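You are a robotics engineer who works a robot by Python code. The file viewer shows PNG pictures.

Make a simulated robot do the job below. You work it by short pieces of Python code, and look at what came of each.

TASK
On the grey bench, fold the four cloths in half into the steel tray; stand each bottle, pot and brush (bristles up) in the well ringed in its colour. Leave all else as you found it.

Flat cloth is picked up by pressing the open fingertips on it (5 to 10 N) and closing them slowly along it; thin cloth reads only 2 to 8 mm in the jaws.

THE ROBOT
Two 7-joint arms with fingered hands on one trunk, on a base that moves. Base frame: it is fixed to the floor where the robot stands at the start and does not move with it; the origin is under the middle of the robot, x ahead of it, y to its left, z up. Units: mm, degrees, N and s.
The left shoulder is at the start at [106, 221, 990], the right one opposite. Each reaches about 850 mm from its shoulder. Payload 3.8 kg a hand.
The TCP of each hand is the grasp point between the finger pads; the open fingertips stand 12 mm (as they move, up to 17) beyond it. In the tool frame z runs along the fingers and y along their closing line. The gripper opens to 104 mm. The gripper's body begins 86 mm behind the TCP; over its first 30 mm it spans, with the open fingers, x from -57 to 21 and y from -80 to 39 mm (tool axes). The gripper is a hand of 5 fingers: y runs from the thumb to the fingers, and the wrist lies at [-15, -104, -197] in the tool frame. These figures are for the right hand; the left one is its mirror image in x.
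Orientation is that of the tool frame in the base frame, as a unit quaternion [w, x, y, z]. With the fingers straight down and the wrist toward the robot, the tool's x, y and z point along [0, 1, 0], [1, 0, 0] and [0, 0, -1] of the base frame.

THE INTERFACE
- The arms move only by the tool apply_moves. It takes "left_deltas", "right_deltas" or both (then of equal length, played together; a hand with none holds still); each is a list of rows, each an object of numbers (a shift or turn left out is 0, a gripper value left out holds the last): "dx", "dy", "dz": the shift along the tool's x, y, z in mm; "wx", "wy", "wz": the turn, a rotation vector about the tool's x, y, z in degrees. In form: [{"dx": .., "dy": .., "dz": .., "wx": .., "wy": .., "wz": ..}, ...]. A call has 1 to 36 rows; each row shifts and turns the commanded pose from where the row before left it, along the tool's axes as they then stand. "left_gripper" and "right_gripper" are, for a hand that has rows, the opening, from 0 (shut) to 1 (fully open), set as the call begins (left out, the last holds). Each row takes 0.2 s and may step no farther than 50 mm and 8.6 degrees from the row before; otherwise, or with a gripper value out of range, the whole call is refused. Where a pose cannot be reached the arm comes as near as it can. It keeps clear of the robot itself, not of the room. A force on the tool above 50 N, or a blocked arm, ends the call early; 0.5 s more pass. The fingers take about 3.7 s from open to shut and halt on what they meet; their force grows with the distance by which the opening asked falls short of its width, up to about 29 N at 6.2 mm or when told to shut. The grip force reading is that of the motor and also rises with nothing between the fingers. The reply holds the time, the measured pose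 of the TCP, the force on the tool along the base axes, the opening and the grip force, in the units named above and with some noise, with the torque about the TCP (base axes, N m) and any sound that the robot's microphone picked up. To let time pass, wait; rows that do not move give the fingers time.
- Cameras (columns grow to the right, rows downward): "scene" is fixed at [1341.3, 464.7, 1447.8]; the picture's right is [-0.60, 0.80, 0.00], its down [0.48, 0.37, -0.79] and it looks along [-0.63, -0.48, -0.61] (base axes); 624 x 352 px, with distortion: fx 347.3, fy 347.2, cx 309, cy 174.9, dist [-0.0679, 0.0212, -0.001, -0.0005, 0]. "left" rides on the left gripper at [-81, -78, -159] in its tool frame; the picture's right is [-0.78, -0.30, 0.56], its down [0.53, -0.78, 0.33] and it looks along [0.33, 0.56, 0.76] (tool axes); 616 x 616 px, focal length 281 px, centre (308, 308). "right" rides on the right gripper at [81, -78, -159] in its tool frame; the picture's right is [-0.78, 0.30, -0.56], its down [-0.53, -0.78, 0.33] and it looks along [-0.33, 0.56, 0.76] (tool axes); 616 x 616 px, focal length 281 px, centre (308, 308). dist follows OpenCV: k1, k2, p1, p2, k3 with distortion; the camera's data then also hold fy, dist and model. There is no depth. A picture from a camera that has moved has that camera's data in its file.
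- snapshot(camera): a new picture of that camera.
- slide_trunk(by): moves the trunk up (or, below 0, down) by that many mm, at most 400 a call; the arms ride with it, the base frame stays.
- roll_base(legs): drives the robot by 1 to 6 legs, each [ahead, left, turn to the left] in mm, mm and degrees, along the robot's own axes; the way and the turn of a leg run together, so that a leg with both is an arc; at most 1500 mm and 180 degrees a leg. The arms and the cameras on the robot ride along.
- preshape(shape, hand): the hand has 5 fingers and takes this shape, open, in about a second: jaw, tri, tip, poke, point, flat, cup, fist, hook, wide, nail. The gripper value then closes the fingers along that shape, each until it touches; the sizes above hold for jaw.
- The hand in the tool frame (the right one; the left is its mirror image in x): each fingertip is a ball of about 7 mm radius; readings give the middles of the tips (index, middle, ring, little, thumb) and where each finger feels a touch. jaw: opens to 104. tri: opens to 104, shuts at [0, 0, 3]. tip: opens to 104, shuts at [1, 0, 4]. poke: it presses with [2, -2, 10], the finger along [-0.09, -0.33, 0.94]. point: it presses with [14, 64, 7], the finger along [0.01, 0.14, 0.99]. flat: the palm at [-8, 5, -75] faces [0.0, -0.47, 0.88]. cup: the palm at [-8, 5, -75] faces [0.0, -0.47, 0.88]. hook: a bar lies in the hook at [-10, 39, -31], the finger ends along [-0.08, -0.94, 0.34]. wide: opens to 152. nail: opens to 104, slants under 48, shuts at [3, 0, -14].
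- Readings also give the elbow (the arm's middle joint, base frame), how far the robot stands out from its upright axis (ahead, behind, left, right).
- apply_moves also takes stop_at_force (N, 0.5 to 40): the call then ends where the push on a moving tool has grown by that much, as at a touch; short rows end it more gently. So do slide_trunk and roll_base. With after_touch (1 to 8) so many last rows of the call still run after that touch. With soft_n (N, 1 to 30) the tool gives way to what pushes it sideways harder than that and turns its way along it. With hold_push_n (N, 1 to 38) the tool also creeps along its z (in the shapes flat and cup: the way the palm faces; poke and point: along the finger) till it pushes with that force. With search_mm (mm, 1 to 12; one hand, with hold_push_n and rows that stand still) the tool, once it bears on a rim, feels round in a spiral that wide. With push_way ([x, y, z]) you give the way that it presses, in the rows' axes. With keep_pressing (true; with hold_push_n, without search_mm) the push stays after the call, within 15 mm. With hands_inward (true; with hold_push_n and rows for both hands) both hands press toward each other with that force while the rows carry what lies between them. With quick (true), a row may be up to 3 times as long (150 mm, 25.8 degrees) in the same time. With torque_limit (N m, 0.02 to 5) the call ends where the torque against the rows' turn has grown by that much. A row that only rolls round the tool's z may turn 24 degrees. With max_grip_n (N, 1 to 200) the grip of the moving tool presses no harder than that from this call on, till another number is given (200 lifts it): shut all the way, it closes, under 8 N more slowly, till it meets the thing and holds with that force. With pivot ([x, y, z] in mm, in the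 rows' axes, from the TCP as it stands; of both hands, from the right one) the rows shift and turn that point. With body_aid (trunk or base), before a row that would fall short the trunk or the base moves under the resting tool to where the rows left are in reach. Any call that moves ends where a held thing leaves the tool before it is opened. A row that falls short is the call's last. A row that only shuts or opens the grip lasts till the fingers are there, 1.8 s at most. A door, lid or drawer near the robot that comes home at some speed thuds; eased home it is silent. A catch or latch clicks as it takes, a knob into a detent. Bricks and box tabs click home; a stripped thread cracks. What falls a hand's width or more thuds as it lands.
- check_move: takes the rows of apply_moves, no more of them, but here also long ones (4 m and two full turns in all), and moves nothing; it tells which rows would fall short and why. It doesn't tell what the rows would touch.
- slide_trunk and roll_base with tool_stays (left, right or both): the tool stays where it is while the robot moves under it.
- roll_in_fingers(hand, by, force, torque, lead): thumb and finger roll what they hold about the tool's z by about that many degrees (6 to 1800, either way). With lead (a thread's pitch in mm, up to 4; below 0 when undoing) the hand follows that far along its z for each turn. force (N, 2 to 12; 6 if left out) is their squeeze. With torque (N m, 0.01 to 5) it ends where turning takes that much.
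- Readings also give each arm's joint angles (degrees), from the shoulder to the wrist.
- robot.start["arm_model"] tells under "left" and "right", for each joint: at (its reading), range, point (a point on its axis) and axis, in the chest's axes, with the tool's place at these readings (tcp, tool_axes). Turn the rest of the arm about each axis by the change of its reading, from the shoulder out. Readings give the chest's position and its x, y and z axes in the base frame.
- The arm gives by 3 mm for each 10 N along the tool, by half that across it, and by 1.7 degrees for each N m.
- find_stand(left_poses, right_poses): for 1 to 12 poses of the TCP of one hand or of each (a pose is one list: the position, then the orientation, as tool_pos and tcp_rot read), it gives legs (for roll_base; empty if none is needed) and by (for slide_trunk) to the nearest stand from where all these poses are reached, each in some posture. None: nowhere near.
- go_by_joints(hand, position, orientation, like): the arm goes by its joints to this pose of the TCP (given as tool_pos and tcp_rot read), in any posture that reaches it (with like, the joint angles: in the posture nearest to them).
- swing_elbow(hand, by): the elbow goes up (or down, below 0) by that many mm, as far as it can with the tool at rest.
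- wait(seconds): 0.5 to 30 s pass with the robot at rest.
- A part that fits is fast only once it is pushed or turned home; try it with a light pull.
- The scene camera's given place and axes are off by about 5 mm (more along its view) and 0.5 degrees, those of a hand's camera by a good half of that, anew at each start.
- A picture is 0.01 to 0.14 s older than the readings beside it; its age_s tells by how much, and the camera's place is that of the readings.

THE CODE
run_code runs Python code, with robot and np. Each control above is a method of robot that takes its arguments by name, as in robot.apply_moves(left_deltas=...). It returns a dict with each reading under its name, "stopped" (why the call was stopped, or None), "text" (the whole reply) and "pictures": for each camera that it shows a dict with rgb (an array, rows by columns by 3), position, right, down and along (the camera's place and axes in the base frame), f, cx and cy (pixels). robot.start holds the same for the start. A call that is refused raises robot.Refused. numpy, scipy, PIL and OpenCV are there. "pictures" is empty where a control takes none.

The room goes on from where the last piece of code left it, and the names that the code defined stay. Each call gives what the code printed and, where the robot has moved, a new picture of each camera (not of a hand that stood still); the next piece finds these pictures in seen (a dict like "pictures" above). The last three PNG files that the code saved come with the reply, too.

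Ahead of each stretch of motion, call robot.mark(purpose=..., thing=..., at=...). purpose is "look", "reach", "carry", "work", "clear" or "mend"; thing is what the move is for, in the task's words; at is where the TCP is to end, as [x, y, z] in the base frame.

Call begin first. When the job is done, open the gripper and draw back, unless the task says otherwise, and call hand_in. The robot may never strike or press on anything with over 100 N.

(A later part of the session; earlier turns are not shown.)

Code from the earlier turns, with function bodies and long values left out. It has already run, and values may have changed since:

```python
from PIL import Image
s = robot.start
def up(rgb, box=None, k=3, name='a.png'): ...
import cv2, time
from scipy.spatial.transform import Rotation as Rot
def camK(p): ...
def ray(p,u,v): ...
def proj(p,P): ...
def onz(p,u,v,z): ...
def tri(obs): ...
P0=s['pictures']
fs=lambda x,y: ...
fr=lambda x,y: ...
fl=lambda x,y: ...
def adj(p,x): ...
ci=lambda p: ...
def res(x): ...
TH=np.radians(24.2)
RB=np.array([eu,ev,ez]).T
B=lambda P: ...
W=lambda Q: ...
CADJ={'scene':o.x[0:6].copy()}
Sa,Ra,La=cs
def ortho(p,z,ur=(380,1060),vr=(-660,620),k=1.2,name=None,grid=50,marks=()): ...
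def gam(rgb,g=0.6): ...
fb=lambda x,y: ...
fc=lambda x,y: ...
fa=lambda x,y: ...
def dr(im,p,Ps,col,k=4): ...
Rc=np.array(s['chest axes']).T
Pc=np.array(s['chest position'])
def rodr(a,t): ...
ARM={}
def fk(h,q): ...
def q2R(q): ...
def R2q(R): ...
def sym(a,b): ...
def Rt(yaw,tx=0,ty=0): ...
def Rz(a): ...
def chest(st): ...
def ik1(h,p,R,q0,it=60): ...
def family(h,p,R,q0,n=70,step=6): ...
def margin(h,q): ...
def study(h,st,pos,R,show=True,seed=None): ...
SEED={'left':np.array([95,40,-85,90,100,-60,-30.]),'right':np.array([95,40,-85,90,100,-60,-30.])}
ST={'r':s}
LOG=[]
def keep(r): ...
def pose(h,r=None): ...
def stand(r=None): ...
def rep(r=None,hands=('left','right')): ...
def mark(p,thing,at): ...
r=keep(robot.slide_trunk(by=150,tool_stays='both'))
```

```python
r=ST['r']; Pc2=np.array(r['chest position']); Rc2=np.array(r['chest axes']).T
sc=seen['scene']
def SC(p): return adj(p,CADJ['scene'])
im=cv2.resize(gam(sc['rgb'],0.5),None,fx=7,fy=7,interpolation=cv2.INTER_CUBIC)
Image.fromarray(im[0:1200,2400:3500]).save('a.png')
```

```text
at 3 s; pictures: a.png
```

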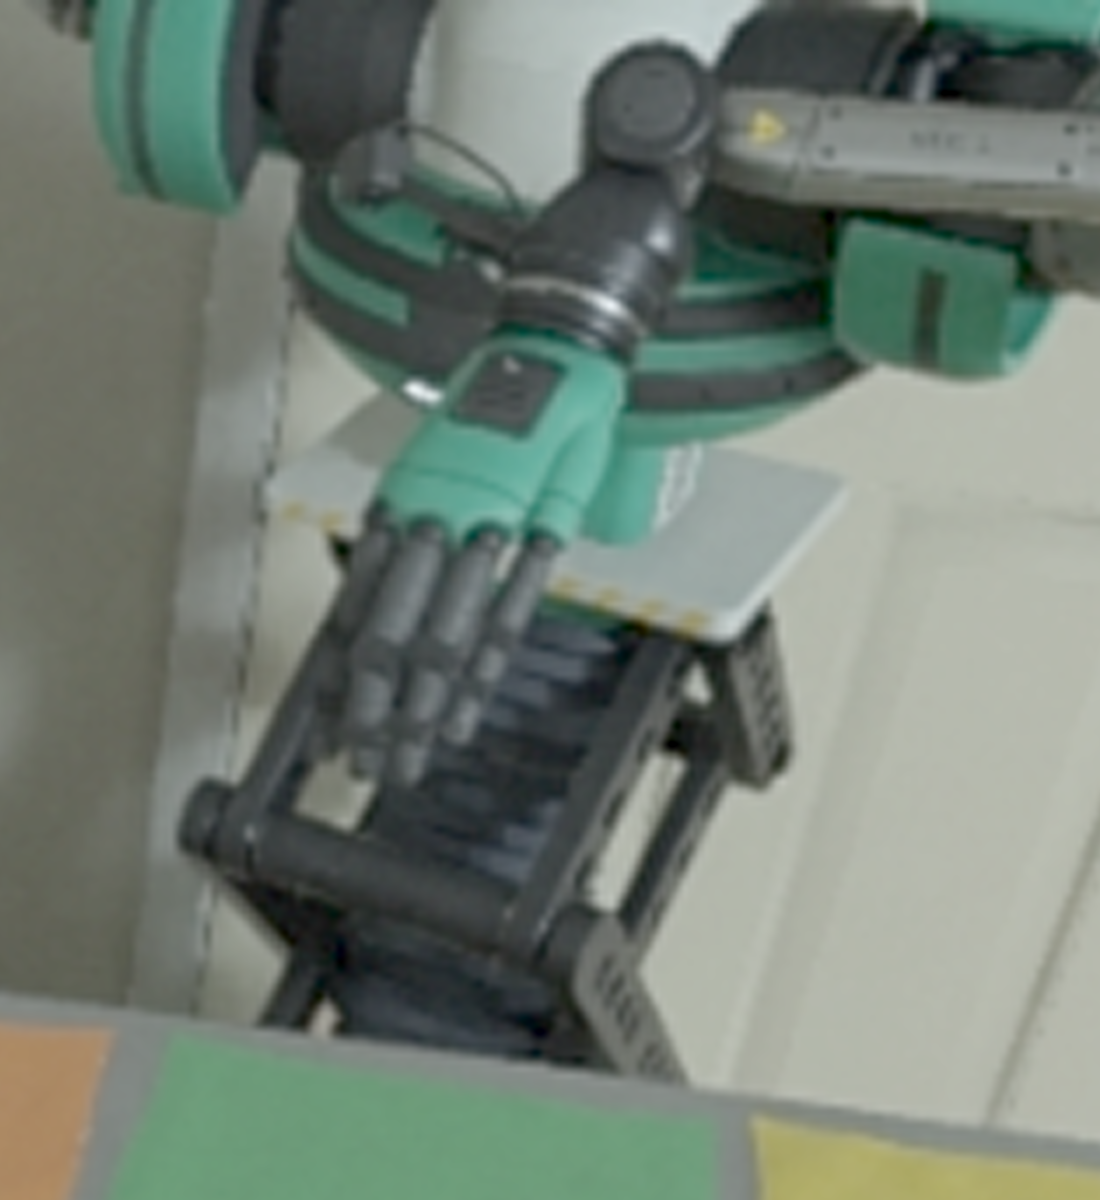

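```python
g=lambda x,y:np.array([(2400+x-3)/7,(y-3)/7])
print('plate',sym(g(268,510),g(728,635))); print('knee',sym(g(195,815),g(600,945)))
def chest(st,Pcx=None,Rcx=None):
    u,v,hd=st[:3]
    R=Rz(hd); return np.array([u,v,0])+R@(Pc2-[1.5,0,0]),R@Rc2
BASE=np.array([(235,0),(235,170),(222,200),(165,295),(140,318),(-30,300),(-380,280)]); BASE=np.vstack([BASE[::-1]*[1,-1],BASE])
def legclear(st):
    P=BASE@Rz(st[2])[:2,:2].T+st[:2]
    Q=np.vstack([np.linspace(a,b,20) for a,b in zip(P[:-1],P[1:])])
    out=[]
    for c in ((455,329),(455,-565)):
        d=np.abs(Q-c)-16; out.append(np.linalg.norm(np.maximum(d,0),axis=1).min())
    return np.round(out+[Q[:,1].min()+595])
H=88
for nm,sts,c in [('orange',[(190,20,-20),(190,-30,-15),(200,0,-25),(220,-20,-20)],(566,-308)),('green',[(170,-40,-5),(190,-60,-10)],(565,-36)),('yellow',[(160,100,0),(190,0,0),(200,-40,-5)],(568,233)),('purple',[(330,-50,0),(340,-40,-5),(330,-40,-10)],(861,233)),('tray',[(330,-50,0),(330,-50,-5),(310,-50,-10),(300,-50,-15)],(864,0))]:
  for st in sts:
    print(nm,st,legclear(np.array(st)))
    for z in (833,):
        study('left',st,(c[0]+H,c[1],z),Rt(-90)); study('right',st,(c[0]-H,c[1],z),Rt(90))
```

```text
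plate (array([ 46.9, 140.5, 910.8]), array([ 0., -0., -0.,  0.]))
knee (array([112.9, 130.6, 740.2]), array([ 0.2, -0.5, -0.2,  0.5]))
orange (190, 20, -20) [ 43. 306. 268.]
left (654, -308, 833) m27 [ 81   4 -89  60  87 -46 -18] el [ 568.  105. 1084.] range [ 553.   56. 1196.] [450.  37. 977.]
right (478, -308, 833) m37 [  94   68 -108  107  122  -62  -86] el [ 195. -493. 1146.] range [ 229. -482. 1215.] [ 188. -359.  917.]
orange (190, -30, -15) [ 79. 253. 222.]
left (654, -308, 833) m30 [ 81   7 -90  67  88 -46 -19] el [ 563.  104. 1083.] range [ 552.   49. 1207.] [430.  12. 961.]
right (478, -308, 833) m28 [ 102   71 -118  116  120  -54  -79] el [ 220. -545. 1159.] range [ 246. -536. 1211.] [ 192. -384.  900.]
orange (200, 0, -25) [ 72. 295. 248.]
left (654, -308, 833) m40 [ 82  17 -91  75  82 -44  -8] el [ 609.  115. 1089.] range [ 586.   46. 1228.] [432.   9. 948.]
right (478, -308, 833) m37 [  94   60 -108  107  121  -60  -84] el [ 199. -507. 1145.] range [ 243. -488. 1232.] [ 191. -359.  910.]
orange (220, -20, -20) [ 75. 256. 228.]
left (654, -308, 833) m37 [ 79  14 -89  78  78 -47  -7] el [ 611.  117. 1075.] range [ 590.   42. 1235.] [437.  12. 940.]
right (478, -308, 833) m27 [ 101   69 -118  117  120  -55  -81] el [ 216. -535. 1159.] range [ 244. -526. 1214.] [ 192. -376.  902.]
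green (170, -40, -5) [108. 239. 226.]
left (653, -36, 833) m50 [ 62  38 -65  94  86 -63 -41] el [ 453.  318. 1031.] range [ 503.  265. 1236.] [356.  57. 925.]
right (477, -36, 833) m21 [ 106   33 -123  123   87  -25  -10] el [ 439. -425. 1188.] range [ 449. -342. 1287.] [ 191. -141.  897.]
green (190, -60, -10) [101. 219. 198.]
left (653, -36, 833) m39 [ 43  45 -45 105  79 -70 -40] el [450. 312. 996.] range [ 526.  271. 1247.] [365.  59. 901.]
right (477, -36, 833) m23 [ 106   23 -123  121   85  -24   -5] el [ 452. -424. 1193.] range [ 455. -343. 1287.] [ 193. -167.  895.]
yellow (160, 100, 0) [ 57. 359. 377.]
left (656, 233, 833) m55 [ 75  49 -82  88 108 -60 -62] el [ 404.  522. 1087.] range [ 445.  476. 1226.] [364. 296. 919.]
right (480, 233, 833) m34 [  95   17 -111  110   76  -34    8] el [ 491. -181. 1144.] range [ 467.  -78. 1285.] [226.  -4. 895.]
yellow (190, 0, 0) [ 81. 255. 277.]
left (656, 233, 833) m51 [ 69  63 -76  93 113 -64 -72] el [ 377.  469. 1097.] range [ 421.  441. 1218.] [366. 298. 913.]
right (480, 233, 833) m25 [ 71   2 -91  97  60 -55   6] el [ 497. -201. 1034.] range [ 469.  -87. 1278.] [283. -90. 905.]
yellow (200, -40, -5) [ 86. 220. 226.]
left (656, 233, 833) m48 [ 48  74 -55  96 113 -67 -77] el [ 367.  443. 1098.] range [ 403.  432. 1197.] [368. 286. 912.]
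right (480, 233, 833) m12 [ 66 -11 -89  86  59 -57   1] el [ 473. -200. 1020.] range [ 493. -152. 1203.] [ 336. -139.  923.]
purple (330, -50, 0) [ 45. 181. 227.]
left (949, 233, 833) none
right (773, 233, 833) m6 [ 79 -17 -89  48  91 -50 -32] el [ 630. -157. 1078.] range [ 635. -137. 1150.] [ 594. -137. 1022.]
purple (340, -40, -5) [ 49. 180. 226.]
left (949, 233, 833) m38 [ 82  43 -86  43 125 -77 -94] el [ 643.  334. 1103.] range [ 658.  321. 1150.] [ 673.  185. 1048.]
right (773, 233, 833) m2 [ 78 -21 -90  47  92 -51 -34] el [ 622. -152. 1078.] range [ 629. -148. 1113.] [ 605. -145. 1044.]
purple (330, -40, -10) [ 58. 174. 218.]
left (949, 233, 833) m38 [ 79  51 -81  47 123 -77 -93] el [ 643.  340. 1102.] range [ 662.  323. 1160.] [ 675.  179. 1035.]
right (773, 233, 833) none
tray (330, -50, 0) [ 45. 181. 227.]
left (952, 0, 833) m31 [ 82  11 -82  33 115 -69 -78] el [ 657.  197. 1092.] range [ 665.  187. 1133.] [ 642.   87. 1077.]
right (776, 0, 833) m50 [ 84  29 -96  94  98 -46 -33] el [ 636. -387. 1101.] range [ 654. -320. 1238.] [ 488. -163.  916.]
tray (330, -50, -5) [ 59. 170. 216.]
left (952, 0, 833) m45 [ 81  23 -83  47 114 -66 -72] el [ 669.  232. 1090.] range [ 683.  212. 1157.] [ 642.   57. 1053.]
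right (776, 0, 833) m45 [ 78  22 -89  88  94 -52 -36] el [ 614. -379. 1074.] range [ 637. -318. 1229.] [ 489. -177.  921.]
tray (310, -50, -10) [ 70. 168. 208.]
left (952, 0, 833) m44 [ 83  29 -86  46 119 -64 -74] el [ 669.  228. 1098.] range [ 681.  208. 1157.] [ 642.   56. 1052.]
right (776, 0, 833) m35 [ 81  12 -91  77 101 -53 -44] el [ 585. -356. 1082.] range [ 603. -305. 1211.] [ 484. -185.  941.]
tray (300, -50, -15) [ 79. 178. 202.]
left (952, 0, 833) m49 [ 78  37 -78  51 113 -66 -72] el [ 671.  236. 1087.] range [ 687.  214. 1163.] [ 643.   46. 1039.]
right (776, 0, 833) m26 [ 81   3 -90  67 103 -56 -50] el [ 560. -334. 1080.] range [ 577. -293. 1194.] [ 485. -206.  960.]
at 3 s; pictures: none, as the robot has not moved
```

```python
C_,r_=ray(Sa,*(np.array(fa(405,592))-.5)); print('knee dz0',C_+r_*(-130-C_[1])/r_[1])
print('upper link top', [ (lambda C_,r_:C_+r_*(yy-C_[1])/r_[1])(*ray(Sa,*g(*q))) for q,yy in (((680,650),105),((540,930),105),((760,770),140),((690,1085),140))])
def chest(st):
    u,v,hd=st[:3]; dz=st[3] if len(st)>3 else 150
    t=dz/150; pit=np.radians(19.89+(7.09-19.89)*t); P=Pc+(Pc2-Pc)*t-[1.5,0,0]
    R=Rz(hd); return np.array([u,v,0])+R@P,R@rodr([0,1.,0],pit)
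def reachq(h,st,pos,R):
    C,RC=chest(st); rr=ST['r']; Cn=np.array(rr['chest position']); Rn=np.array(rr['chest axes']).T
    U,_,Vt=np.linalg.svd(Rn); Rn=U@Vt
    return list(map(float,Cn+Rn@RC.T@(np.array(pos)-C)))+R2q(Rn@RC.T@R)
H=85
for st in [(330,-50,0,60),(330,-45,-3,60),(320,-40,0,60),(310,-30,0,60),(300,-25,0,40),(340,-50,0,80),(290,-20,-3,150)]:
    print(st,legclear(np.array(st)))
    for c in ((861,233),(864,0)):
        study('left',st,(c[0]+H,c[1],838),Rt(-90)); study('right',st,(c[0]-H,c[1],838),Rt(90))
        print('   ',robot.find_stand(left_poses=[reachq('left',st,(c[0]+H,c[1],z),Rt(-90)) for z in (838,980)],right_poses=[reachq('right',st,(c[0]-H,c[1],z),Rt(90)) for z in (838,980)])['text'].replace('\n',' '))
```

```text
knee dz0 [ 127.9 -130.   621. ]
upper link top [array([  1.9, 105. , 876.1]), array([145.7, 105. , 758.2]), array([-115.2,  140. ,  765. ]), array([-168.5,  140. ,  498.7])]
(330, -50, 0, 60) [ 45. 181. 227.]
left (946, 233, 838) m34 [105  46 -95  56 130 -81 -85] el [ 633.  362. 1057.] range [ 643.  340. 1120.] [654. 275. 933.]
right (776, 233, 838) m12 [101 -11 -90  66  96 -53 -16] el [ 691. -185. 1043.] range [ 655. -144. 1161.] [ 633. -138.  922.]
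    legs: [[150.0, 0.0, 0.0]] by: 100.0
left (949, 0, 838) m46 [101  27 -88  64 118 -68 -60] el [ 684.  277. 1043.] range [ 684.  245. 1136.] [654.  73. 928.]
right (779, 0, 838) m37 [ 116   32 -107  107  112  -43  -26] el [ 670. -402. 1103.] range [ 649. -337. 1217.] [ 567. -207.  819.]
    legs: [[150.0, 0.0, 0.0]] by: 0.0
(330, -45, -3, 60) [ 49. 179. 225.]
left (946, 233, 838) m35 [105  52 -95  61 129 -80 -83] el [ 635.  374. 1057.] range [ 646.  348. 1129.] [656. 285. 923.]
right (776, 233, 838) m8 [101 -15 -90  63  98 -54 -19] el [ 678. -181. 1042.] range [ 651. -148. 1146.] [ 636. -146.  939.]
    legs: [[150.0, 75.0, 0.0]] by: 0.0
left (949, 0, 838) m47 [ 99  32 -84  68 114 -68 -57] el [ 690.  288. 1034.] range [ 691.  256. 1140.] [660.  82. 912.]
right (779, 0, 838) m40 [ 116   28 -106  104  114  -43  -28] el [ 660. -398. 1103.] range [ 641. -338. 1210.] [ 560. -199.  824.]
    legs: [[75.0, 75.0, 0.0]] by: 0.0
(320, -40, 0, 60) [ 35. 191. 237.]
left (946, 233, 838) m34 [105  43 -95  53 130 -81 -85] el [ 633.  360. 1057.] range [ 641.  341. 1111.] [654. 269. 939.]
right (776, 233, 838) m13 [101 -10 -90  66  97 -53 -18] el [ 683. -183. 1042.] range [ 648. -141. 1160.] [ 627. -134.  922.]
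    legs: [[150.0, 75.0, 0.0]] by: -100.0
left (949, 0, 838) m45 [101  23 -88  59 119 -69 -61] el [ 680.  270. 1043.] range [ 680.  245. 1124.] [650.  81. 941.]
right (779, 0, 838) m39 [ 116   33 -106  105  113  -44  -29] el [ 657. -397. 1101.] range [ 639. -333. 1215.] [ 563. -201.  822.]
    legs: [[150.0, 0.0, 0.0]] by: 0.0
(310, -30, 0, 60) [ 25. 201. 247.]
left (946, 233, 838) m33 [105  40 -95  49 130 -82 -86] el [ 633.  356. 1056.] range [ 640.  338. 1107.] [652. 264. 948.]
right (776, 233, 838) m15 [101  -8 -90  66  98 -54 -19] el [ 675. -180. 1042.] range [ 642. -137. 1160.] [ 613. -122.  917.]
    legs: [[225.0, 0.0, 0.0]] by: 0.0
left (949, 0, 838) m43 [101  20 -88  53 119 -70 -63] el [ 675.  262. 1043.] range [ 674.  238. 1117.] [645.  90. 954.]
right (779, 0, 838) m40 [ 115   34 -106  104  115  -45  -32] el [ 645. -392. 1099.] range [ 631. -333. 1207.] [ 558. -195.  824.]
    legs: [[150.0, 0.0, 0.0]] by: 0.0
(300, -25, 0, 40) [ 20. 206. 252.]
left (946, 233, 838) m31 [108  40 -94  49 130 -84 -84] el [ 633.  359. 1042.] range [ 637.  341. 1094.] [654. 272. 936.]
right (776, 233, 838) m16 [107  -7 -91  67 103 -54 -19] el [ 674. -180. 1039.] range [ 641. -144. 1145.] [ 616. -117.  903.]
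    legs: [[225.0, 0.0, 0.0]] by: 0.0
left (949, 0, 838) m42 [105  19 -87  52 119 -72 -61] el [ 675.  261. 1030.] range [ 671.  239. 1103.] [649.  99. 941.]
right (779, 0, 838) m40 [ 119   35 -104  104  117  -48  -32] el [ 639. -391. 1083.] range [ 620. -334. 1194.] [ 577. -215.  813.]
    legs: [[150.0, 0.0, 0.0]] by: 0.0
(340, -50, 0, 80) [ 46. 181. 227.]
left (946, 233, 838) m35 [ 99  47 -91  56 127 -80 -86] el [ 634.  363. 1066.] range [ 647.  339. 1135.] [654. 262. 943.]
right (776, 233, 838) m12 [ 95 -11 -89  66  92 -53 -16] el [ 691. -185. 1045.] range [ 660. -141. 1172.] [ 631. -141.  935.]
    legs: [[150.0, 75.0, 0.0]] by: 0.0
left (949, 0, 838) m48 [ 95  27 -85  64 115 -67 -60] el [ 684.  277. 1048.] range [ 689.  245. 1149.] [650.  74. 940.]
right (779, 0, 838) m37 [ 113   31 -109  107  110  -40  -26] el [ 674. -400. 1119.] range [ 659. -334. 1229.] [ 546. -186.  835.]
    legs: [[75.0, 0.0, 0.0]] by: 0.0
(290, -20, -3, 150) [ 23. 206. 250.]
left (946, 233, 838) none
right (776, 233, 838) none
    legs: [[150.0, 150.0, 0.0]] by: 0.0
left (949, 0, 838) none
right (779, 0, 838) m48 [ 81  25 -89  82 102 -53 -45] el [ 584. -353. 1088.] range [ 605. -302. 1219.] [ 482. -146.  938.]
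    legs: [[150.0, 0.0, 0.0]] by: 0.0
at 3 s; pictures: scene
```

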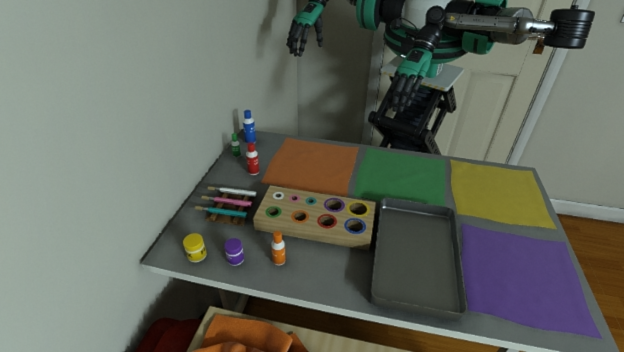

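```python
def rowto(p0,R0,p1,R1):
    d=R0.T@(np.array(p1,float)-p0); w=np.degrees(Rot.from_matrix(R0.T@R1).as_rotvec())
    return dict(dx=float(d[0]),dy=float(d[1]),dz=float(d[2]),wx=float(w[0]),wy=float(w[1]),wz=float(w[2]))
def chk(h,st,poses):
    p,R=np.array(ST['r'][h+'_tool_pos']),q2R(ST['r'][h+'_tcp_rot']); rows=[]
    for pos,Rr_ in poses:
        q=reachq(h,st,pos,Rr_); p1,R1=np.array(q[:3]),q2R(q[3:]); rows.append(rowto(p,R,p1,R1)); p,R=p1,R1
    t=robot.check_move(**{h+'_deltas':rows})['text']
    return ' | '.join(l for l in t.split('\n') if 'fingertips' not in l)
st=(330,-50,0,60)
for c in ((861,233),(864,0)):
    for z in (838,980):
        print('L',c,z,chk('left',st,[((c[0]+H,c[1],z),Rt(-90))]))
        print('R',c,z,chk('right',st,[((c[0]-H,c[1],z),Rt(90))]))
        print(robot.find_stand(left_poses=[reachq('left',st,(c[0]+H,c[1],z),Rt(-90))])['text'],robot.find_stand(right_poses=[reachq('right',st,(c[0]-H,c[1],z),Rt(90))])['text'])
```

```text
L (861, 233) 838 every row is in reach
R (861, 233) 838 right hand would fall short: row 1 (row 1: joint 1, 2 at its end (1 is at the shoulder); short by 235.0 mm and 41.0 degrees; the last pose is in reach with the trunk moved by -100.0 mm; with body_aid the robot looks for a place from which the rows are in reach)
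legs: [[75.0, 75.0, 0.0]]
by: 0.0 legs: [[0.0, 0.0, 15.0]]
by: 0.0
L (861, 233) 980 every row is in reach
R (861, 233) 980 right hand would fall short: row 1 (row 1: joint 2 at its end (1 is at the shoulder); short by 236.0 mm and 41.0 degrees; another posture of the arm reaches the last pose; with body_aid the robot looks for a place from which the rows are in reach)
legs: [[75.0, 75.0, 0.0]]
by: 0.0 legs: [[75.0, 75.0, 0.0]]
by: -100.0
L (864, 0) 838 every row is in reach
R (864, 0) 838 every row is in reach
legs: [[75.0, 0.0, 0.0]]
by: 0.0 legs: []
by: 0.0
L (864, 0) 980 every row is in reach
R (864, 0) 980 every row is in reach
legs: [[75.0, 0.0, 0.0]]
by: 0.0 legs: []
by: 0.0
at 3 s; pictures: scene
```

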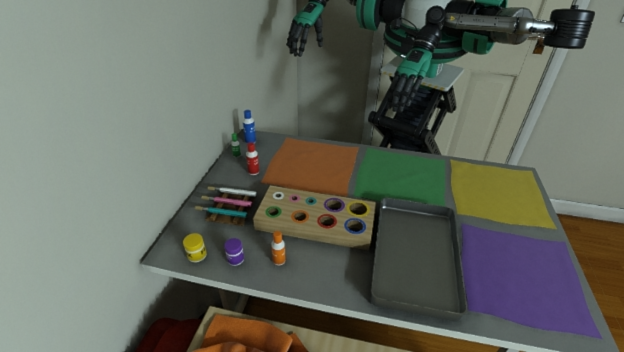

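```python
stO=(150,15,-20)
for z in (838,980):
    study('left',stO+(70,),(651,-308,z),Rt(-90)); study('right',stO+(70,),(481,-308,z),Rt(90))
C,RC=chest(stO+(150,))
qg=study('right',stO+(150,),(481,-308,1030),Rt(90))
q0=np.array(ST['r']['right_joint angles'])
for t in np.linspace(0,1,11):
    p,R,P,A=fk('right',q0+(qg-q0)*t); print(round(t,1),C+RC@p,'el',C+RC@P[3],'wr',C+RC@P[5])
print(legclear(np.array(stO)))
```

```text
left (651, -308, 838) m32 [100   9 -91  69  95 -51 -13] el [ 578.  113. 1053.] range [ 540.   67. 1173.] [460.  17. 905.]
right (481, -308, 838) m33 [ 119   67 -113  111  129  -68  -78] el [ 187. -509. 1096.] range [ 204. -491. 1165.] [ 214. -417.  865.]
left (651, -308, 980) m31 [117   8 -91  65 110 -60 -14] el [ 569.  109. 1138.] range [ 521.   87. 1227.] [496.  -1. 982.]
right (481, -308, 980) m29 [122  67 -93 108 135 -85 -66] el [ 187. -507. 1113.] range [ 175. -469. 1221.] [ 251. -472.  965.]
right (481, -308, 1030) m32 [108  63 -93 102 131 -83 -71] el [ 178. -493. 1193.] range [ 180. -455. 1308.] [ 229. -448. 1038.]
0.0 [ 470.4 -347.6 1085.5] el [  64.7 -456.  1311.7] wr [ 365.8 -325.9 1282. ]
0.1 [ 451.7 -387.3 1085.9] el [  38.3 -463.1 1286. ] wr [ 355.  -372.6 1287. ]
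0.2 [ 435.7 -410.4 1078.4] el [  22.3 -470.3 1256.1] wr [ 345.5 -412.5 1283.1]
0.3 [ 426.2 -418.4 1066.3] el [  17.5 -477.6 1225.1] wr [ 341.9 -443.9 1271.8]
0.4 [ 424.5 -414.1 1052.8] el [  23.7 -484.7 1196.4] wr [ 347.1 -465.4 1256.3]
0.5 [ 429.5 -400.4 1040.9] el [  39.7 -491.2 1173. ] wr [ 361.8 -476.3 1240.1]
0.6 [ 439.  -380.6 1032.3] el [  63.3 -496.6 1157.4] wr [ 384.7 -476.8 1226.8]
0.7 [ 450.5 -358.2 1027.3] el [  92.  -500.2 1151.2] wr [ 412.9 -468.1 1218.5]
0.8 [ 462.  -336.5 1025.6] el [ 122.8 -501.2 1155.4] wr [ 442.8 -452.2 1216. ]
0.9 [ 472.2 -318.8 1026.5] el [ 152.5 -499.  1169.7] wr [ 471.3 -432.5 1219.1]
1.0 [ 481. -308. 1030.] el [ 178.4 -493.1 1193.1] wr [ 496.  -412.5 1227.2]
[ 68. 327. 263.]
at 3 s; pictures: none, as the robot has not moved
```

```python
def leg_to(tgt,cur=None):
    u,v,hd=cur or stand(); d=Rz(-hd)[:2,:2]@(np.array(tgt[:2],float)-[u,v]); th=np.radians(tgt[2]-hd)
    if abs(th)>1e-4:
        V=np.array([[np.sin(th),-(1-np.cos(th))],[1-np.cos(th),np.sin(th)]])/th; d=np.linalg.solve(V,d)
    return [float(d[0]),float(d[1]),float(np.degrees(th))]
def basepose(pos,R): return [float(t) for t in W(pos)],R2q(RB@R)
mark('reach','orange cloth',(481,-308,1030))
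print(leg_to(stO))
keep(robot.roll_base(legs=[leg_to(stO)])); rep()
p,q=basepose((481,-308,1030),Rt(90))
keep(robot.go_by_joints(hand='right',position=p,orientation=q,like=[float(t) for t in qg])); rep()
```

```text
[131.9863868446492, 70.17057779661357, 4.0]
t 4.5 stopped None stand [144.8  16.  -20.4] chest [ 150.2   13.6 1168.2]
  left [ 619.6  -29.9 1021.8] yaw -20.6 z [-0.003, 0.003, -1.0] F [-0.1  0.2  0.5] T [0.02, 0.001, 0.01] gap 103.8 gf 0.1
    q [ 118   54 -101  128   68  -77   77] el [ 514.7  350.  1228. ] tips [[-6.2, 57.6, 3.4], [11.1, 59.4, 4.5], [28.1, 60.4, -0.7], [43.1, 57.1, -19.5], [0.6, -59.4, 1.3]]
  right [ 464.4 -348.5 1085.4] yaw -20.5 z [0.008, 0.001, -1.0] F [-0.  -0.3  0.1] T [0.028, 0.032, -0.01] gap 103.8 gf 0.1
    q [  4 119  22 134  91 -59  59] el [  61.  -455.  1310.9] tips [[6.4, 58.5, 2.4], [-10.6, 59.4, 3.9], [-28.1, 59.3, 0.5], [-43.0, 57.6, -18.4], [-0.2, -59.1, 1.4]]
t 8.3 stopped None stand [144.8  16.  -20.4] chest [ 151.    14.6 1171.7]
  left [ 621.3  -29.5 1020.8] yaw -20.6 z [-0.006, 0.004, -1.0] F [ 0.1 -0.3  0.4] T [0.057, 0.044, -0.02] gap 103.8 gf 0.0
    q [ 118   54 -102  127   67  -77   77] el [ 514.3  348.9 1231. ] tips [[-6.2, 57.6, 3.4], [11.1, 59.4, 4.5], [28.1, 60.4, -0.7], [43.1, 57.1, -19.5], [0.6, -59.4, 1.3]]
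  right [ 481.1 -307.8 1029.5] yaw 89.9 z [-0.001, 0.004, -1.0] F [0.  0.  0.2] T [0.013, -0.005, -0.0] gap 103.8 gf 0.1
    q [106  62 -92 101 131 -83 -71] el [ 178.4 -491.2 1193. ] tips [[6.4, 58.5, 2.4], [-10.6, 59.4, 3.9], [-28.1, 59.3, 0.5], [-43.0, 57.6, -18.4], [-0.2, -59.1, 1.4]]
at 8 s; pictures: scene, right, left
```

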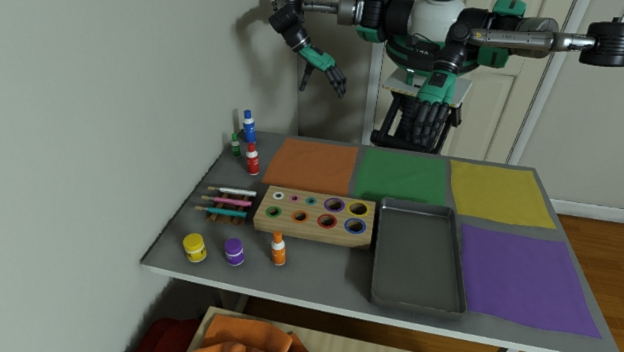

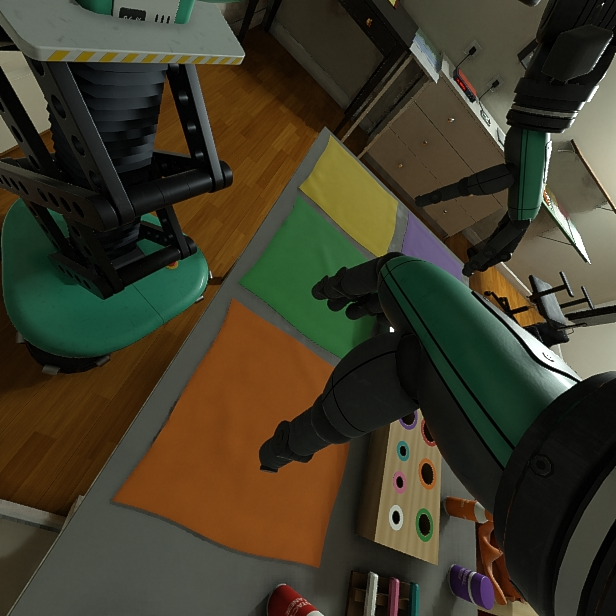

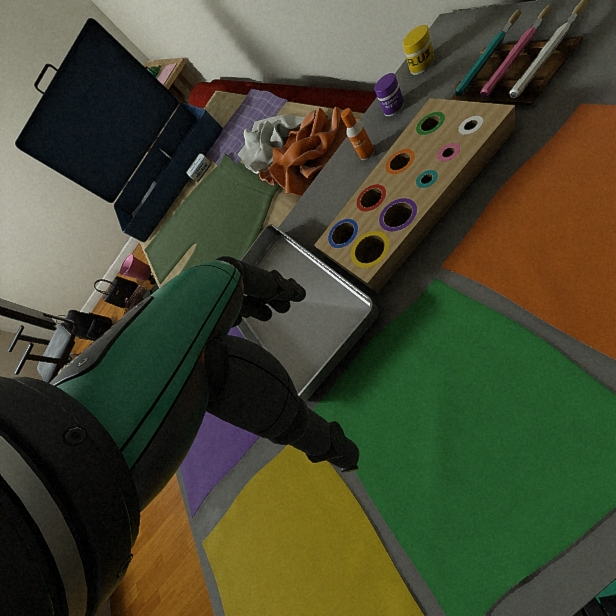

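```python
from scipy.spatial.transform import Slerp
from scipy.interpolate import PchipInterpolator
PICS=[('start',dict(P0))]
def stash(tag):
    PICS.append((tag,{c:dict(p) for c,p in seen.items()}))
stash('o_pre')
def dense(p0,R0,wps,rad=40):
    Ps=[np.array(p0,float)]+[np.array(w[0],float) for w in wps]; Rs=[R0]+[w[1] for w in wps]
    ang=[np.degrees(np.linalg.norm(Rot.from_matrix(a.T@b).as_rotvec())) for a,b in zip(Rs[:-1],Rs[1:])]
    ln=[max(np.linalg.norm(b-a),an*5.0,1e-3) for a,b,an in zip(Ps[:-1],Ps[1:],ang)]
    T=np.r_[0,np.cumsum(ln)]; sl=Slerp(T,Rot.from_matrix(np.array(Rs))); Ps=np.array(Ps)
    def f(s_):
        t=min(max(s_,0),1)*T[-1]; p=np.array([np.interp(t,T,Ps[:,i]) for i in range(3)])
        for k in range(1,len(T)-1):
            rr=min(rad,ln[k-1]/2,ln[k]/2)
            if abs(t-T[k])<rr:
                a=Ps[k]+(Ps[k-1]-Ps[k])*rr/ln[k-1]; b=Ps[k]+(Ps[k+1]-Ps[k])*rr/ln[k]; x=(t-T[k]+rr)/(2*rr)
                p=(1-x)**2*a+2*x*(1-x)*Ps[k]+x*x*b
        return p,sl(min(t,T[-1])).as_matrix()
    return f,T[-1]
def prof(n,e=3):
    w=np.ones(n)
    for i in range(min(e,n//2)): w[i]=w[-1-i]=(i+1)/(min(e,n//2)+1)
    return np.r_[0,np.cumsum(w)/w.sum()]
def plan(step=36,rad=40,e=2,nmin=1,start=None,**ways):
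    fs={}; 
    for h,wps in ways.items():
        p0,R0=(start or {}).get(h) or pose(h); fs[h]=dense(p0,R0,wps,rad)
    Lm=max(v[1] for v in fs.values()); n=nmin
    while np.diff(prof(n,e)).max()*Lm>step: n+=1
    out={}
    for h,(f,_) in fs.items():
        ps=[f(t) for t in prof(n,e)]; out[h+'_deltas']=[rowto(*a,*b) for a,b in zip(ps[:-1],ps[1:])]
    return out
def check(rows):
    t=robot.check_move(**rows)['text']; return ' | '.join(l for l in t.split('\n') if 'fingertips' not in l)
def go(rows,force=False,quiet=False,**kw):
    c=check(rows)
    if 'every row is in reach' not in c and not force:
        print('NOT RUN:',c); raise RuntimeError('reach')
    r=keep(robot.apply_moves(**rows,**kw))
    if not quiet or r['stopped']: rep(hands=[h for h in('left','right') if h+'_deltas' in rows])
    return r
mark('reach','orange cloth',(651,-308,900))
rows=plan(left=[((651,-308,985),Rt(-90))],right=[((481,-308,985),Rt(90))])
go(rows,left_gripper=0.53,right_gripper=0.53)
keep(robot.slide_trunk(by=-80)); rep()
```

```text
t 11.2 stopped None stand [144.8  16.1 -20.4] chest [ 152.4   14.2 1168.2]
  left [ 650.4 -308.2  984.6] yaw -90.1 z [-0.006, -0.001, -1.0] F [-0.4 -0.2  0.2] T [0.047, 0.065, -0.03] gap 54.5 gf 0.1
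    q [ 98   4 -87  56 102 -58 -21] el [ 538.4  100.1 1167.1] tips [[-6.1, 35.5, 4.1], [11.6, 34.7, 3.7], [27.6, 35.3, -0.3], [43.0, 37.0, -11.8], [0.2, -35.4, 3.1]]
  right [ 481.1 -308.3  985.1] yaw 89.8 z [0.001, -0.004, -1.0] F [0.  0.1 0. ] T [-0.004, 0.009, -0.0] gap 54.2 gf 0.0
    q [104  63 -96 103 128 -78 -74] el [ 176.6 -492.6 1180.9] tips [[6.2, 34.7, 4.4], [-10.5, 33.8, 2.6], [-27.2, 34.8, 0.5], [-43.0, 36.8, -12.0], [-0.4, -35.8, 2.7]]
   left joints allow a turn about the tool's z of [20.0, -110.0]
   right joints allow a turn about the tool's z of [230.0, -120.0]
t 12.7 stopped None stand [144.9  15.9 -20.4] chest [ 179.8    4.3 1083.8]
  left [ 650.3 -307.6  907.6] yaw -90.1 z [0.0, 0.0, -1.0] F [ 0.  -0.2  0.1] T [0.031, 0.003, 0.0] gap 54.8 gf 0.1
    q [ 83   1 -53  68  66 -77 -16] el [551.   84.7 993. ] tips [[-5.5, 33.2, 4.4], [11.6, 34.7, 3.7], [27.6, 35.3, -0.3], [43.0, 37.0, -11.8], [0.2, -35.4, 3.1]]
  right [ 480.5 -308.   907.1] yaw 89.9 z [0.002, -0.002, -1.0] F [ 0.2 -0.1 -0.3] T [-0.039, 0.037, -0.01] gap 54.2 gf 0.1
    q [ 68  60 -43 110 113 -94 -62] el [ 195.4 -494.6  997.9] tips [[6.2, 34.7, 4.4], [-10.5, 33.8, 2.6], [-27.2, 34.8, 0.5], [-43.0, 36.8, -12.0], [-0.4, -35.8, 2.7]]
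at 13 s; pictures: scene, right, left
```

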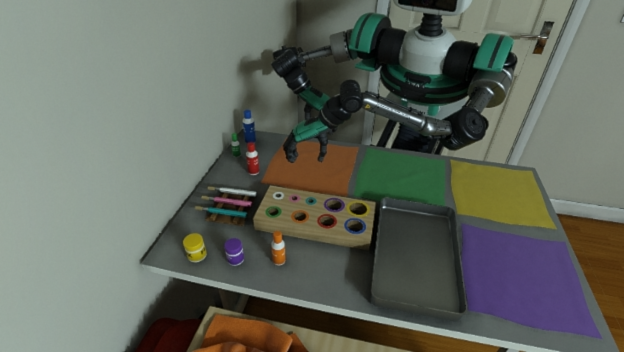

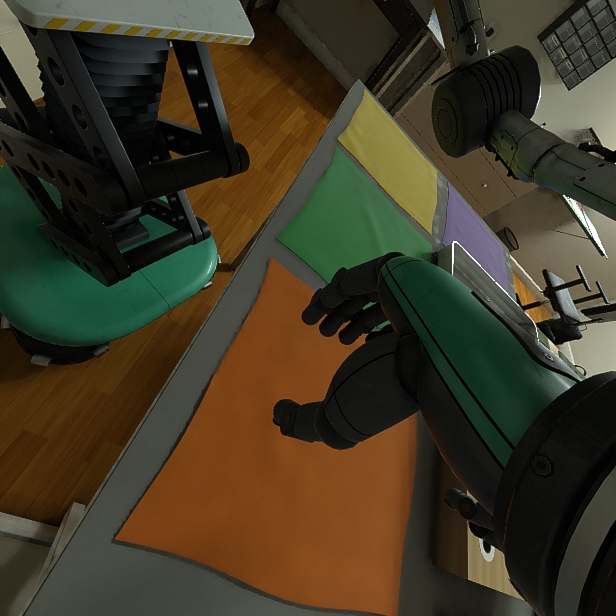

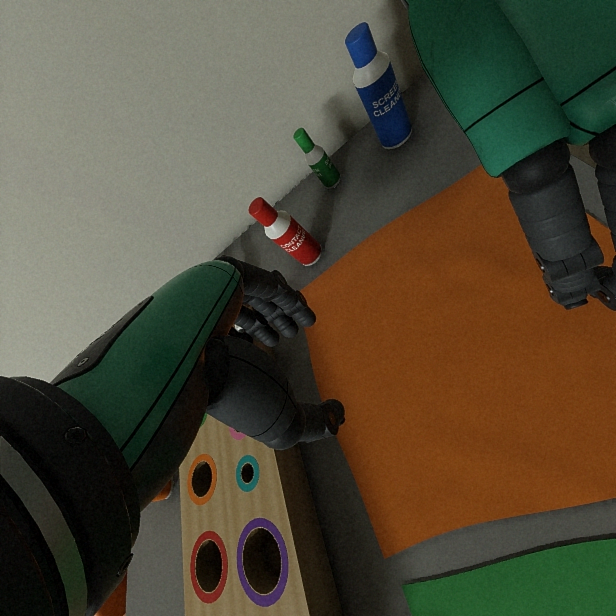

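```python
stash('o_hover')
mk=[(651,-308),(481,-308)]
a=ortho(seen['left'],823,ur=(410,760),vr=(-470,-140),k=2.2,marks=mk)
b=ortho(seen['right'],823,ur=(410,760),vr=(-470,-140),k=2.2,marks=mk)
Image.fromarray(gam(np.hstack([a,b]),0.7)).save('a.png')
print(ST['r']['chest position'],ST['r']['chest axes'])
```

```text
[162.3, 77.6, 1083.8] [[0.9718, 0.0673, -0.226], [-0.0691, 0.9976, 0.0], [0.2254, 0.0156, 0.9741]]
at 13 s; pictures: a.png
```

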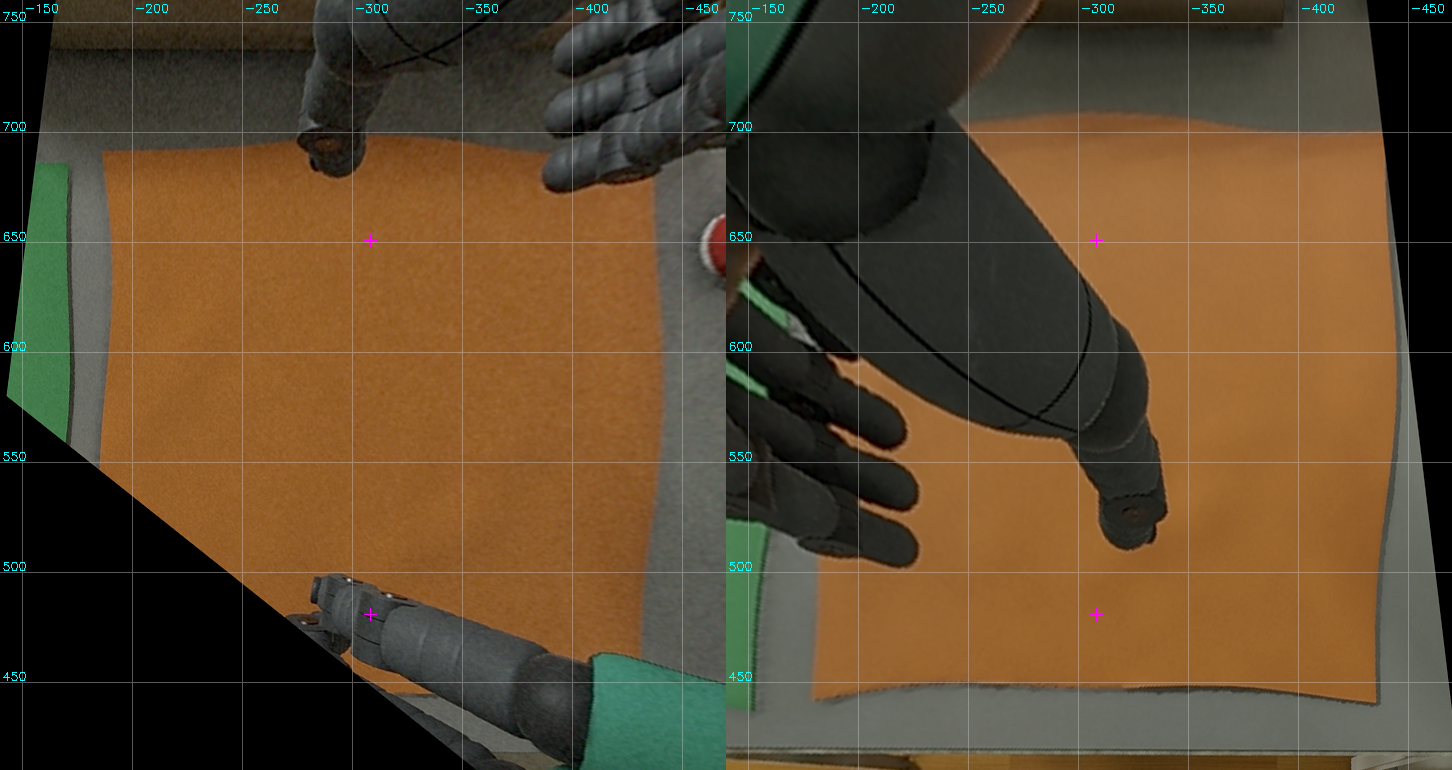

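```python
def tips_overlay(h,p=None,r=None,box=None,k=6):
    r=r or ST['r']; p=p or seen[h]
    P=np.array(r[h+'_tool_pos']); R=q2R(r[h+'_tcp_rot']); T=P+np.array(r[h+'_fingertips'])@R.T
    im=cv2.resize(gam(p['rgb'],0.45),None,fx=k,fy=k,interpolation=cv2.INTER_CUBIC)
    for t in list(T):
        uv=proj(p,t)[0]*k+(k-1)/2; d=(t-p['position'])@p['along']
        cv2.circle(im,(int(uv[0]),int(uv[1])),int(7*p['f']/d*k),(255,0,0),1); cv2.drawMarker(im,(int(uv[0]),int(uv[1])),(255,0,0),cv2.MARKER_CROSS,6,1)
    box=box or ((230,270,360,450) if h=='left' else (256,270,386,450))
    return im[box[1]*k:box[3]*k,box[0]*k:box[2]*k]
Image.fromarray(np.hstack([tips_overlay('left'),tips_overlay('right')])).save('a.png')
```

```text
at 13 s; pictures: a.png
```

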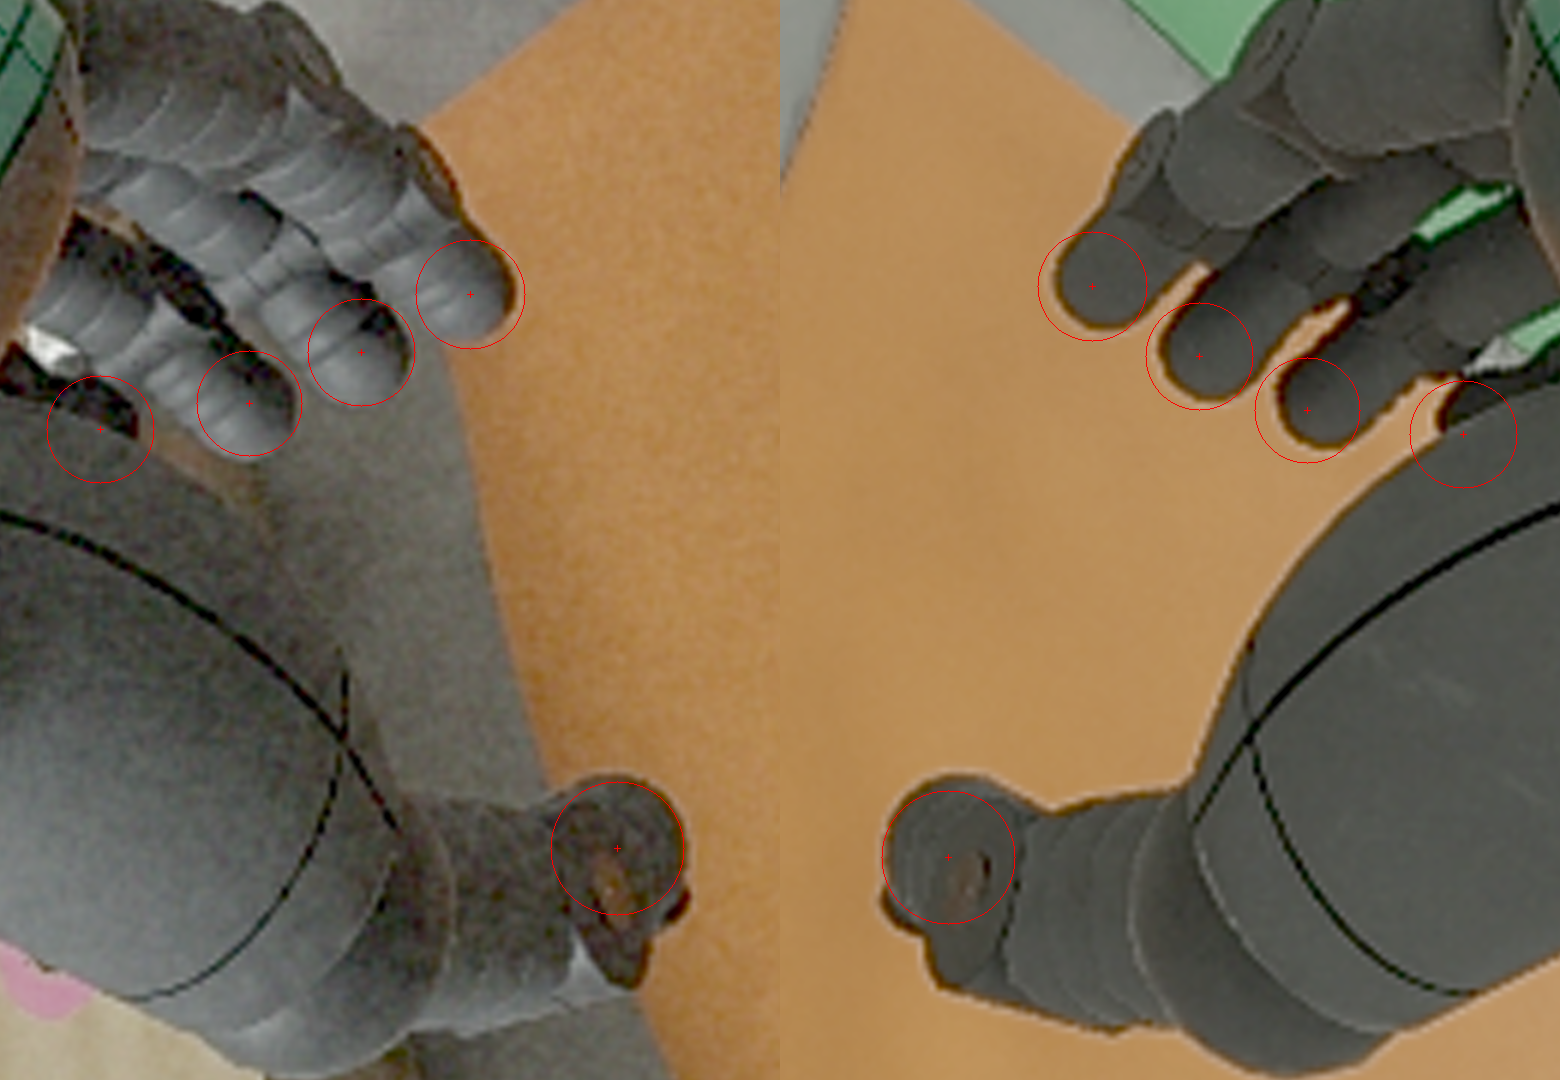

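```python
mark('reach','orange cloth',(656,-313,834))
go(plan(step=24,left=[((656,-313,843),Rt(-90))],right=[((482,-311,846),Rt(90))]),quiet=True)
still=lambda n:[{'dz':0.0} for _ in range(n)]
r=keep(robot.apply_moves(left_deltas=still(7),right_deltas=still(7),hold_push_n=7)); print(r['text']); rep()
```

```text
clock: 15.6
left_tool_pos: [727.1, -17.4, 833.6]
left_tcp_rot: [0.003, 0.978, 0.21, 0.001]
left_ft_force: [1.7, 0.1, 8.2]
left_mean force: [1.05, -0.06, 4.02]
left_torque: [-0.07, -0.08, 0.03]
left_finger_gap: 54.8
left_finger_force: 0.0
left_shape: jaw
left_fingertips: [[-5.5, 33.2, 4.4], [11.6, 34.7, 3.7], [27.6, 35.3, -0.3], [43.0, 37.0, -11.8], [0.2, -35.4, 3.1]]
left_joint angles: [77.0, 0.7, -55.4, 64.0, 63.2, -70.1, -20.8]
left_elbow: [457.0, 299.0, 961.9]
right_tool_pos: [567.5, -86.0, 836.2]
right_tcp_rot: [0.001, -0.209, 0.978, 0.002]
right_ft_force: [-0.5, -0.3, 7.2]
right_mean force: [-0.07, -0.32, 3.75]
right_torque: [0.12, 0.11, 0.02]
right_finger_gap: 54.5
right_finger_force: 0.0
right_shape: jaw
right_fingertips: [[6.2, 34.7, 4.4], [-10.5, 33.8, 2.6], [-27.2, 34.8, 0.5], [-43.0, 36.8, -12.0], [-0.4, -35.8, 2.7]]
right_joint angles: [60.0, 60.1, -45.5, 108.3, 107.7, -88.1, -68.8]
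right_elbow: [366.9, -373.0, 978.0]
left joints allow a turn about the tool's z of: [30.0, -110.0]
right joints allow a turn about the tool's z of: [200.0, -130.0]
trunk travel left (down, up): [-160.0, 296.0]
robot x, y, heading: [125.5, 74.0, 3.8]
stands out: [660.0, 330.0, 320.0, 540.0]
chest position: [161.7, 77.8, 1083.8]
chest axes: [[0.9719, 0.0673, -0.2254], [-0.0691, 0.9976, -0.0003], [0.2249, 0.0159, 0.9743]]
t 15.6 stopped None stand [144.8  16.1 -20.4] chest [ 179.4    4.7 1083.8]
  left [ 656.1 -313.9  833.6] yaw -90.0 z [0.001, -0.006, -1.0] F [ 1.6 -0.6  8.2] T [-0.097, 0.044, -0.03] gap 54.8 gf 0.0
    q [ 77   1 -55  64  63 -70 -21] el [539.4  85.4 961.9] tips [[-5.5, 33.2, 4.4], [11.6, 34.7, 3.7], [27.6, 35.3, -0.3], [43.0, 37.0, -11.8], [0.2, -35.4, 3.1]]
  right [ 482.4 -311.1  836.2] yaw 89.9 z [0.003, 0.003, -1.0] F [-0.6 -0.1  7.2] T [-0.155, 0.051, -0.019] gap 54.5 gf 0.0
    q [ 60  60 -46 108 108 -88 -69] el [ 181.8 -490.6  978. ] tips [[6.2, 34.7, 4.4], [-10.5, 33.8, 2.6], [-27.2, 34.8, 0.5], [-43.0, 36.8, -12.0], [-0.4, -35.8, 2.7]]
   left_mean force [1.05, -0.06, 4.02]
   right_mean force [-0.07, -0.32, 3.75]
   left joints allow a turn about the tool's z of [30.0, -110.0]
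   right joints allow a turn about the tool's z of [200.0, -130.0]
at 16 s; pictures: scene, right, left
```

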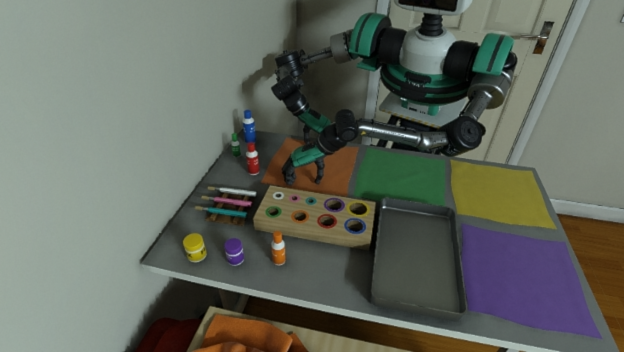

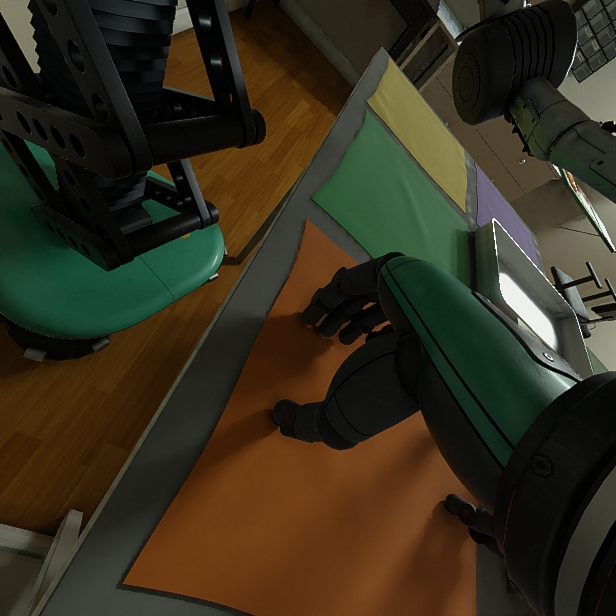

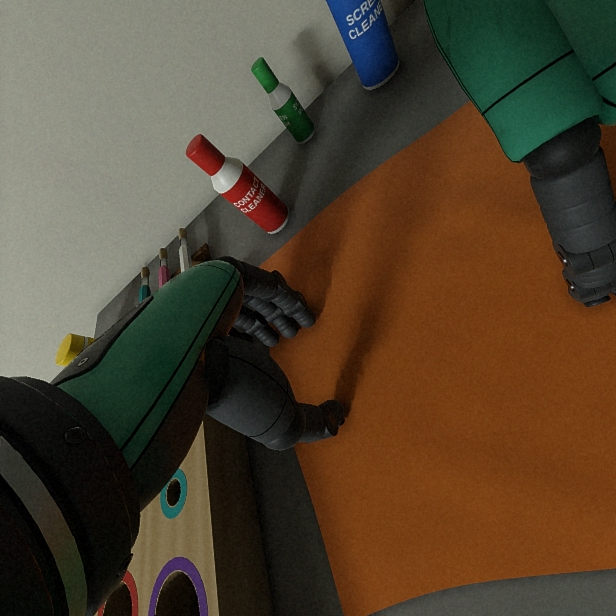

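```python
stash('o_press')
mark('work','orange cloth',(656,-313,834))
rows=[{'wx':-0.5}]+still(12)
r=keep(robot.apply_moves(left_deltas=rows,right_deltas=rows,left_gripper=0,right_gripper=0,hold_push_n=7)); rep()
```

```text
t 18.7 stopped None stand [144.9  16.  -20.4] chest [ 179.5    4.6 1083.8]
  left [ 655.2 -314.6  832.8] yaw -90.1 z [0.004, -0.017, -1.0] F [ 0.5 -2.6  8.1] T [-0.026, 0.032, 0.02] gap 10.4 gf 28.4
    q [ 77   1 -55  65  63 -70 -21] el [538.8  86.7 960.2] tips [[-5.3, 14.6, 3.4], [11.2, 10.8, 3.0], [27.6, 9.0, 0.1], [42.3, 10.9, -12.4], [-1.6, 0.0, -1.8]]
  right [ 483.8 -310.7  836.4] yaw 89.9 z [0.006, 0.009, -1.0] F [ 4.   1.1 10.1] T [-0.071, 0.011, 0.061] gap 2.3 gf 28.9
    q [ 60  60 -45 108 108 -88 -69] el [ 181.8 -490.6  978. ] tips [[7.0, 6.0, 4.3], [-10.9, 4.1, 1.9], [-28.1, 1.0, 0.3], [-42.9, 3.5, -12.6], [1.9, -4.7, 0.2]]
   left_mean force [0.54, -1.45, 6.41]
   right_mean force [-0.29, 1.17, 6.85]
   left joints allow a turn about the tool's z of [30.0, -110.0]
   right joints allow a turn about the tool's z of [200.0, -130.0]
at 19 s; pictures: scene, right, left
```

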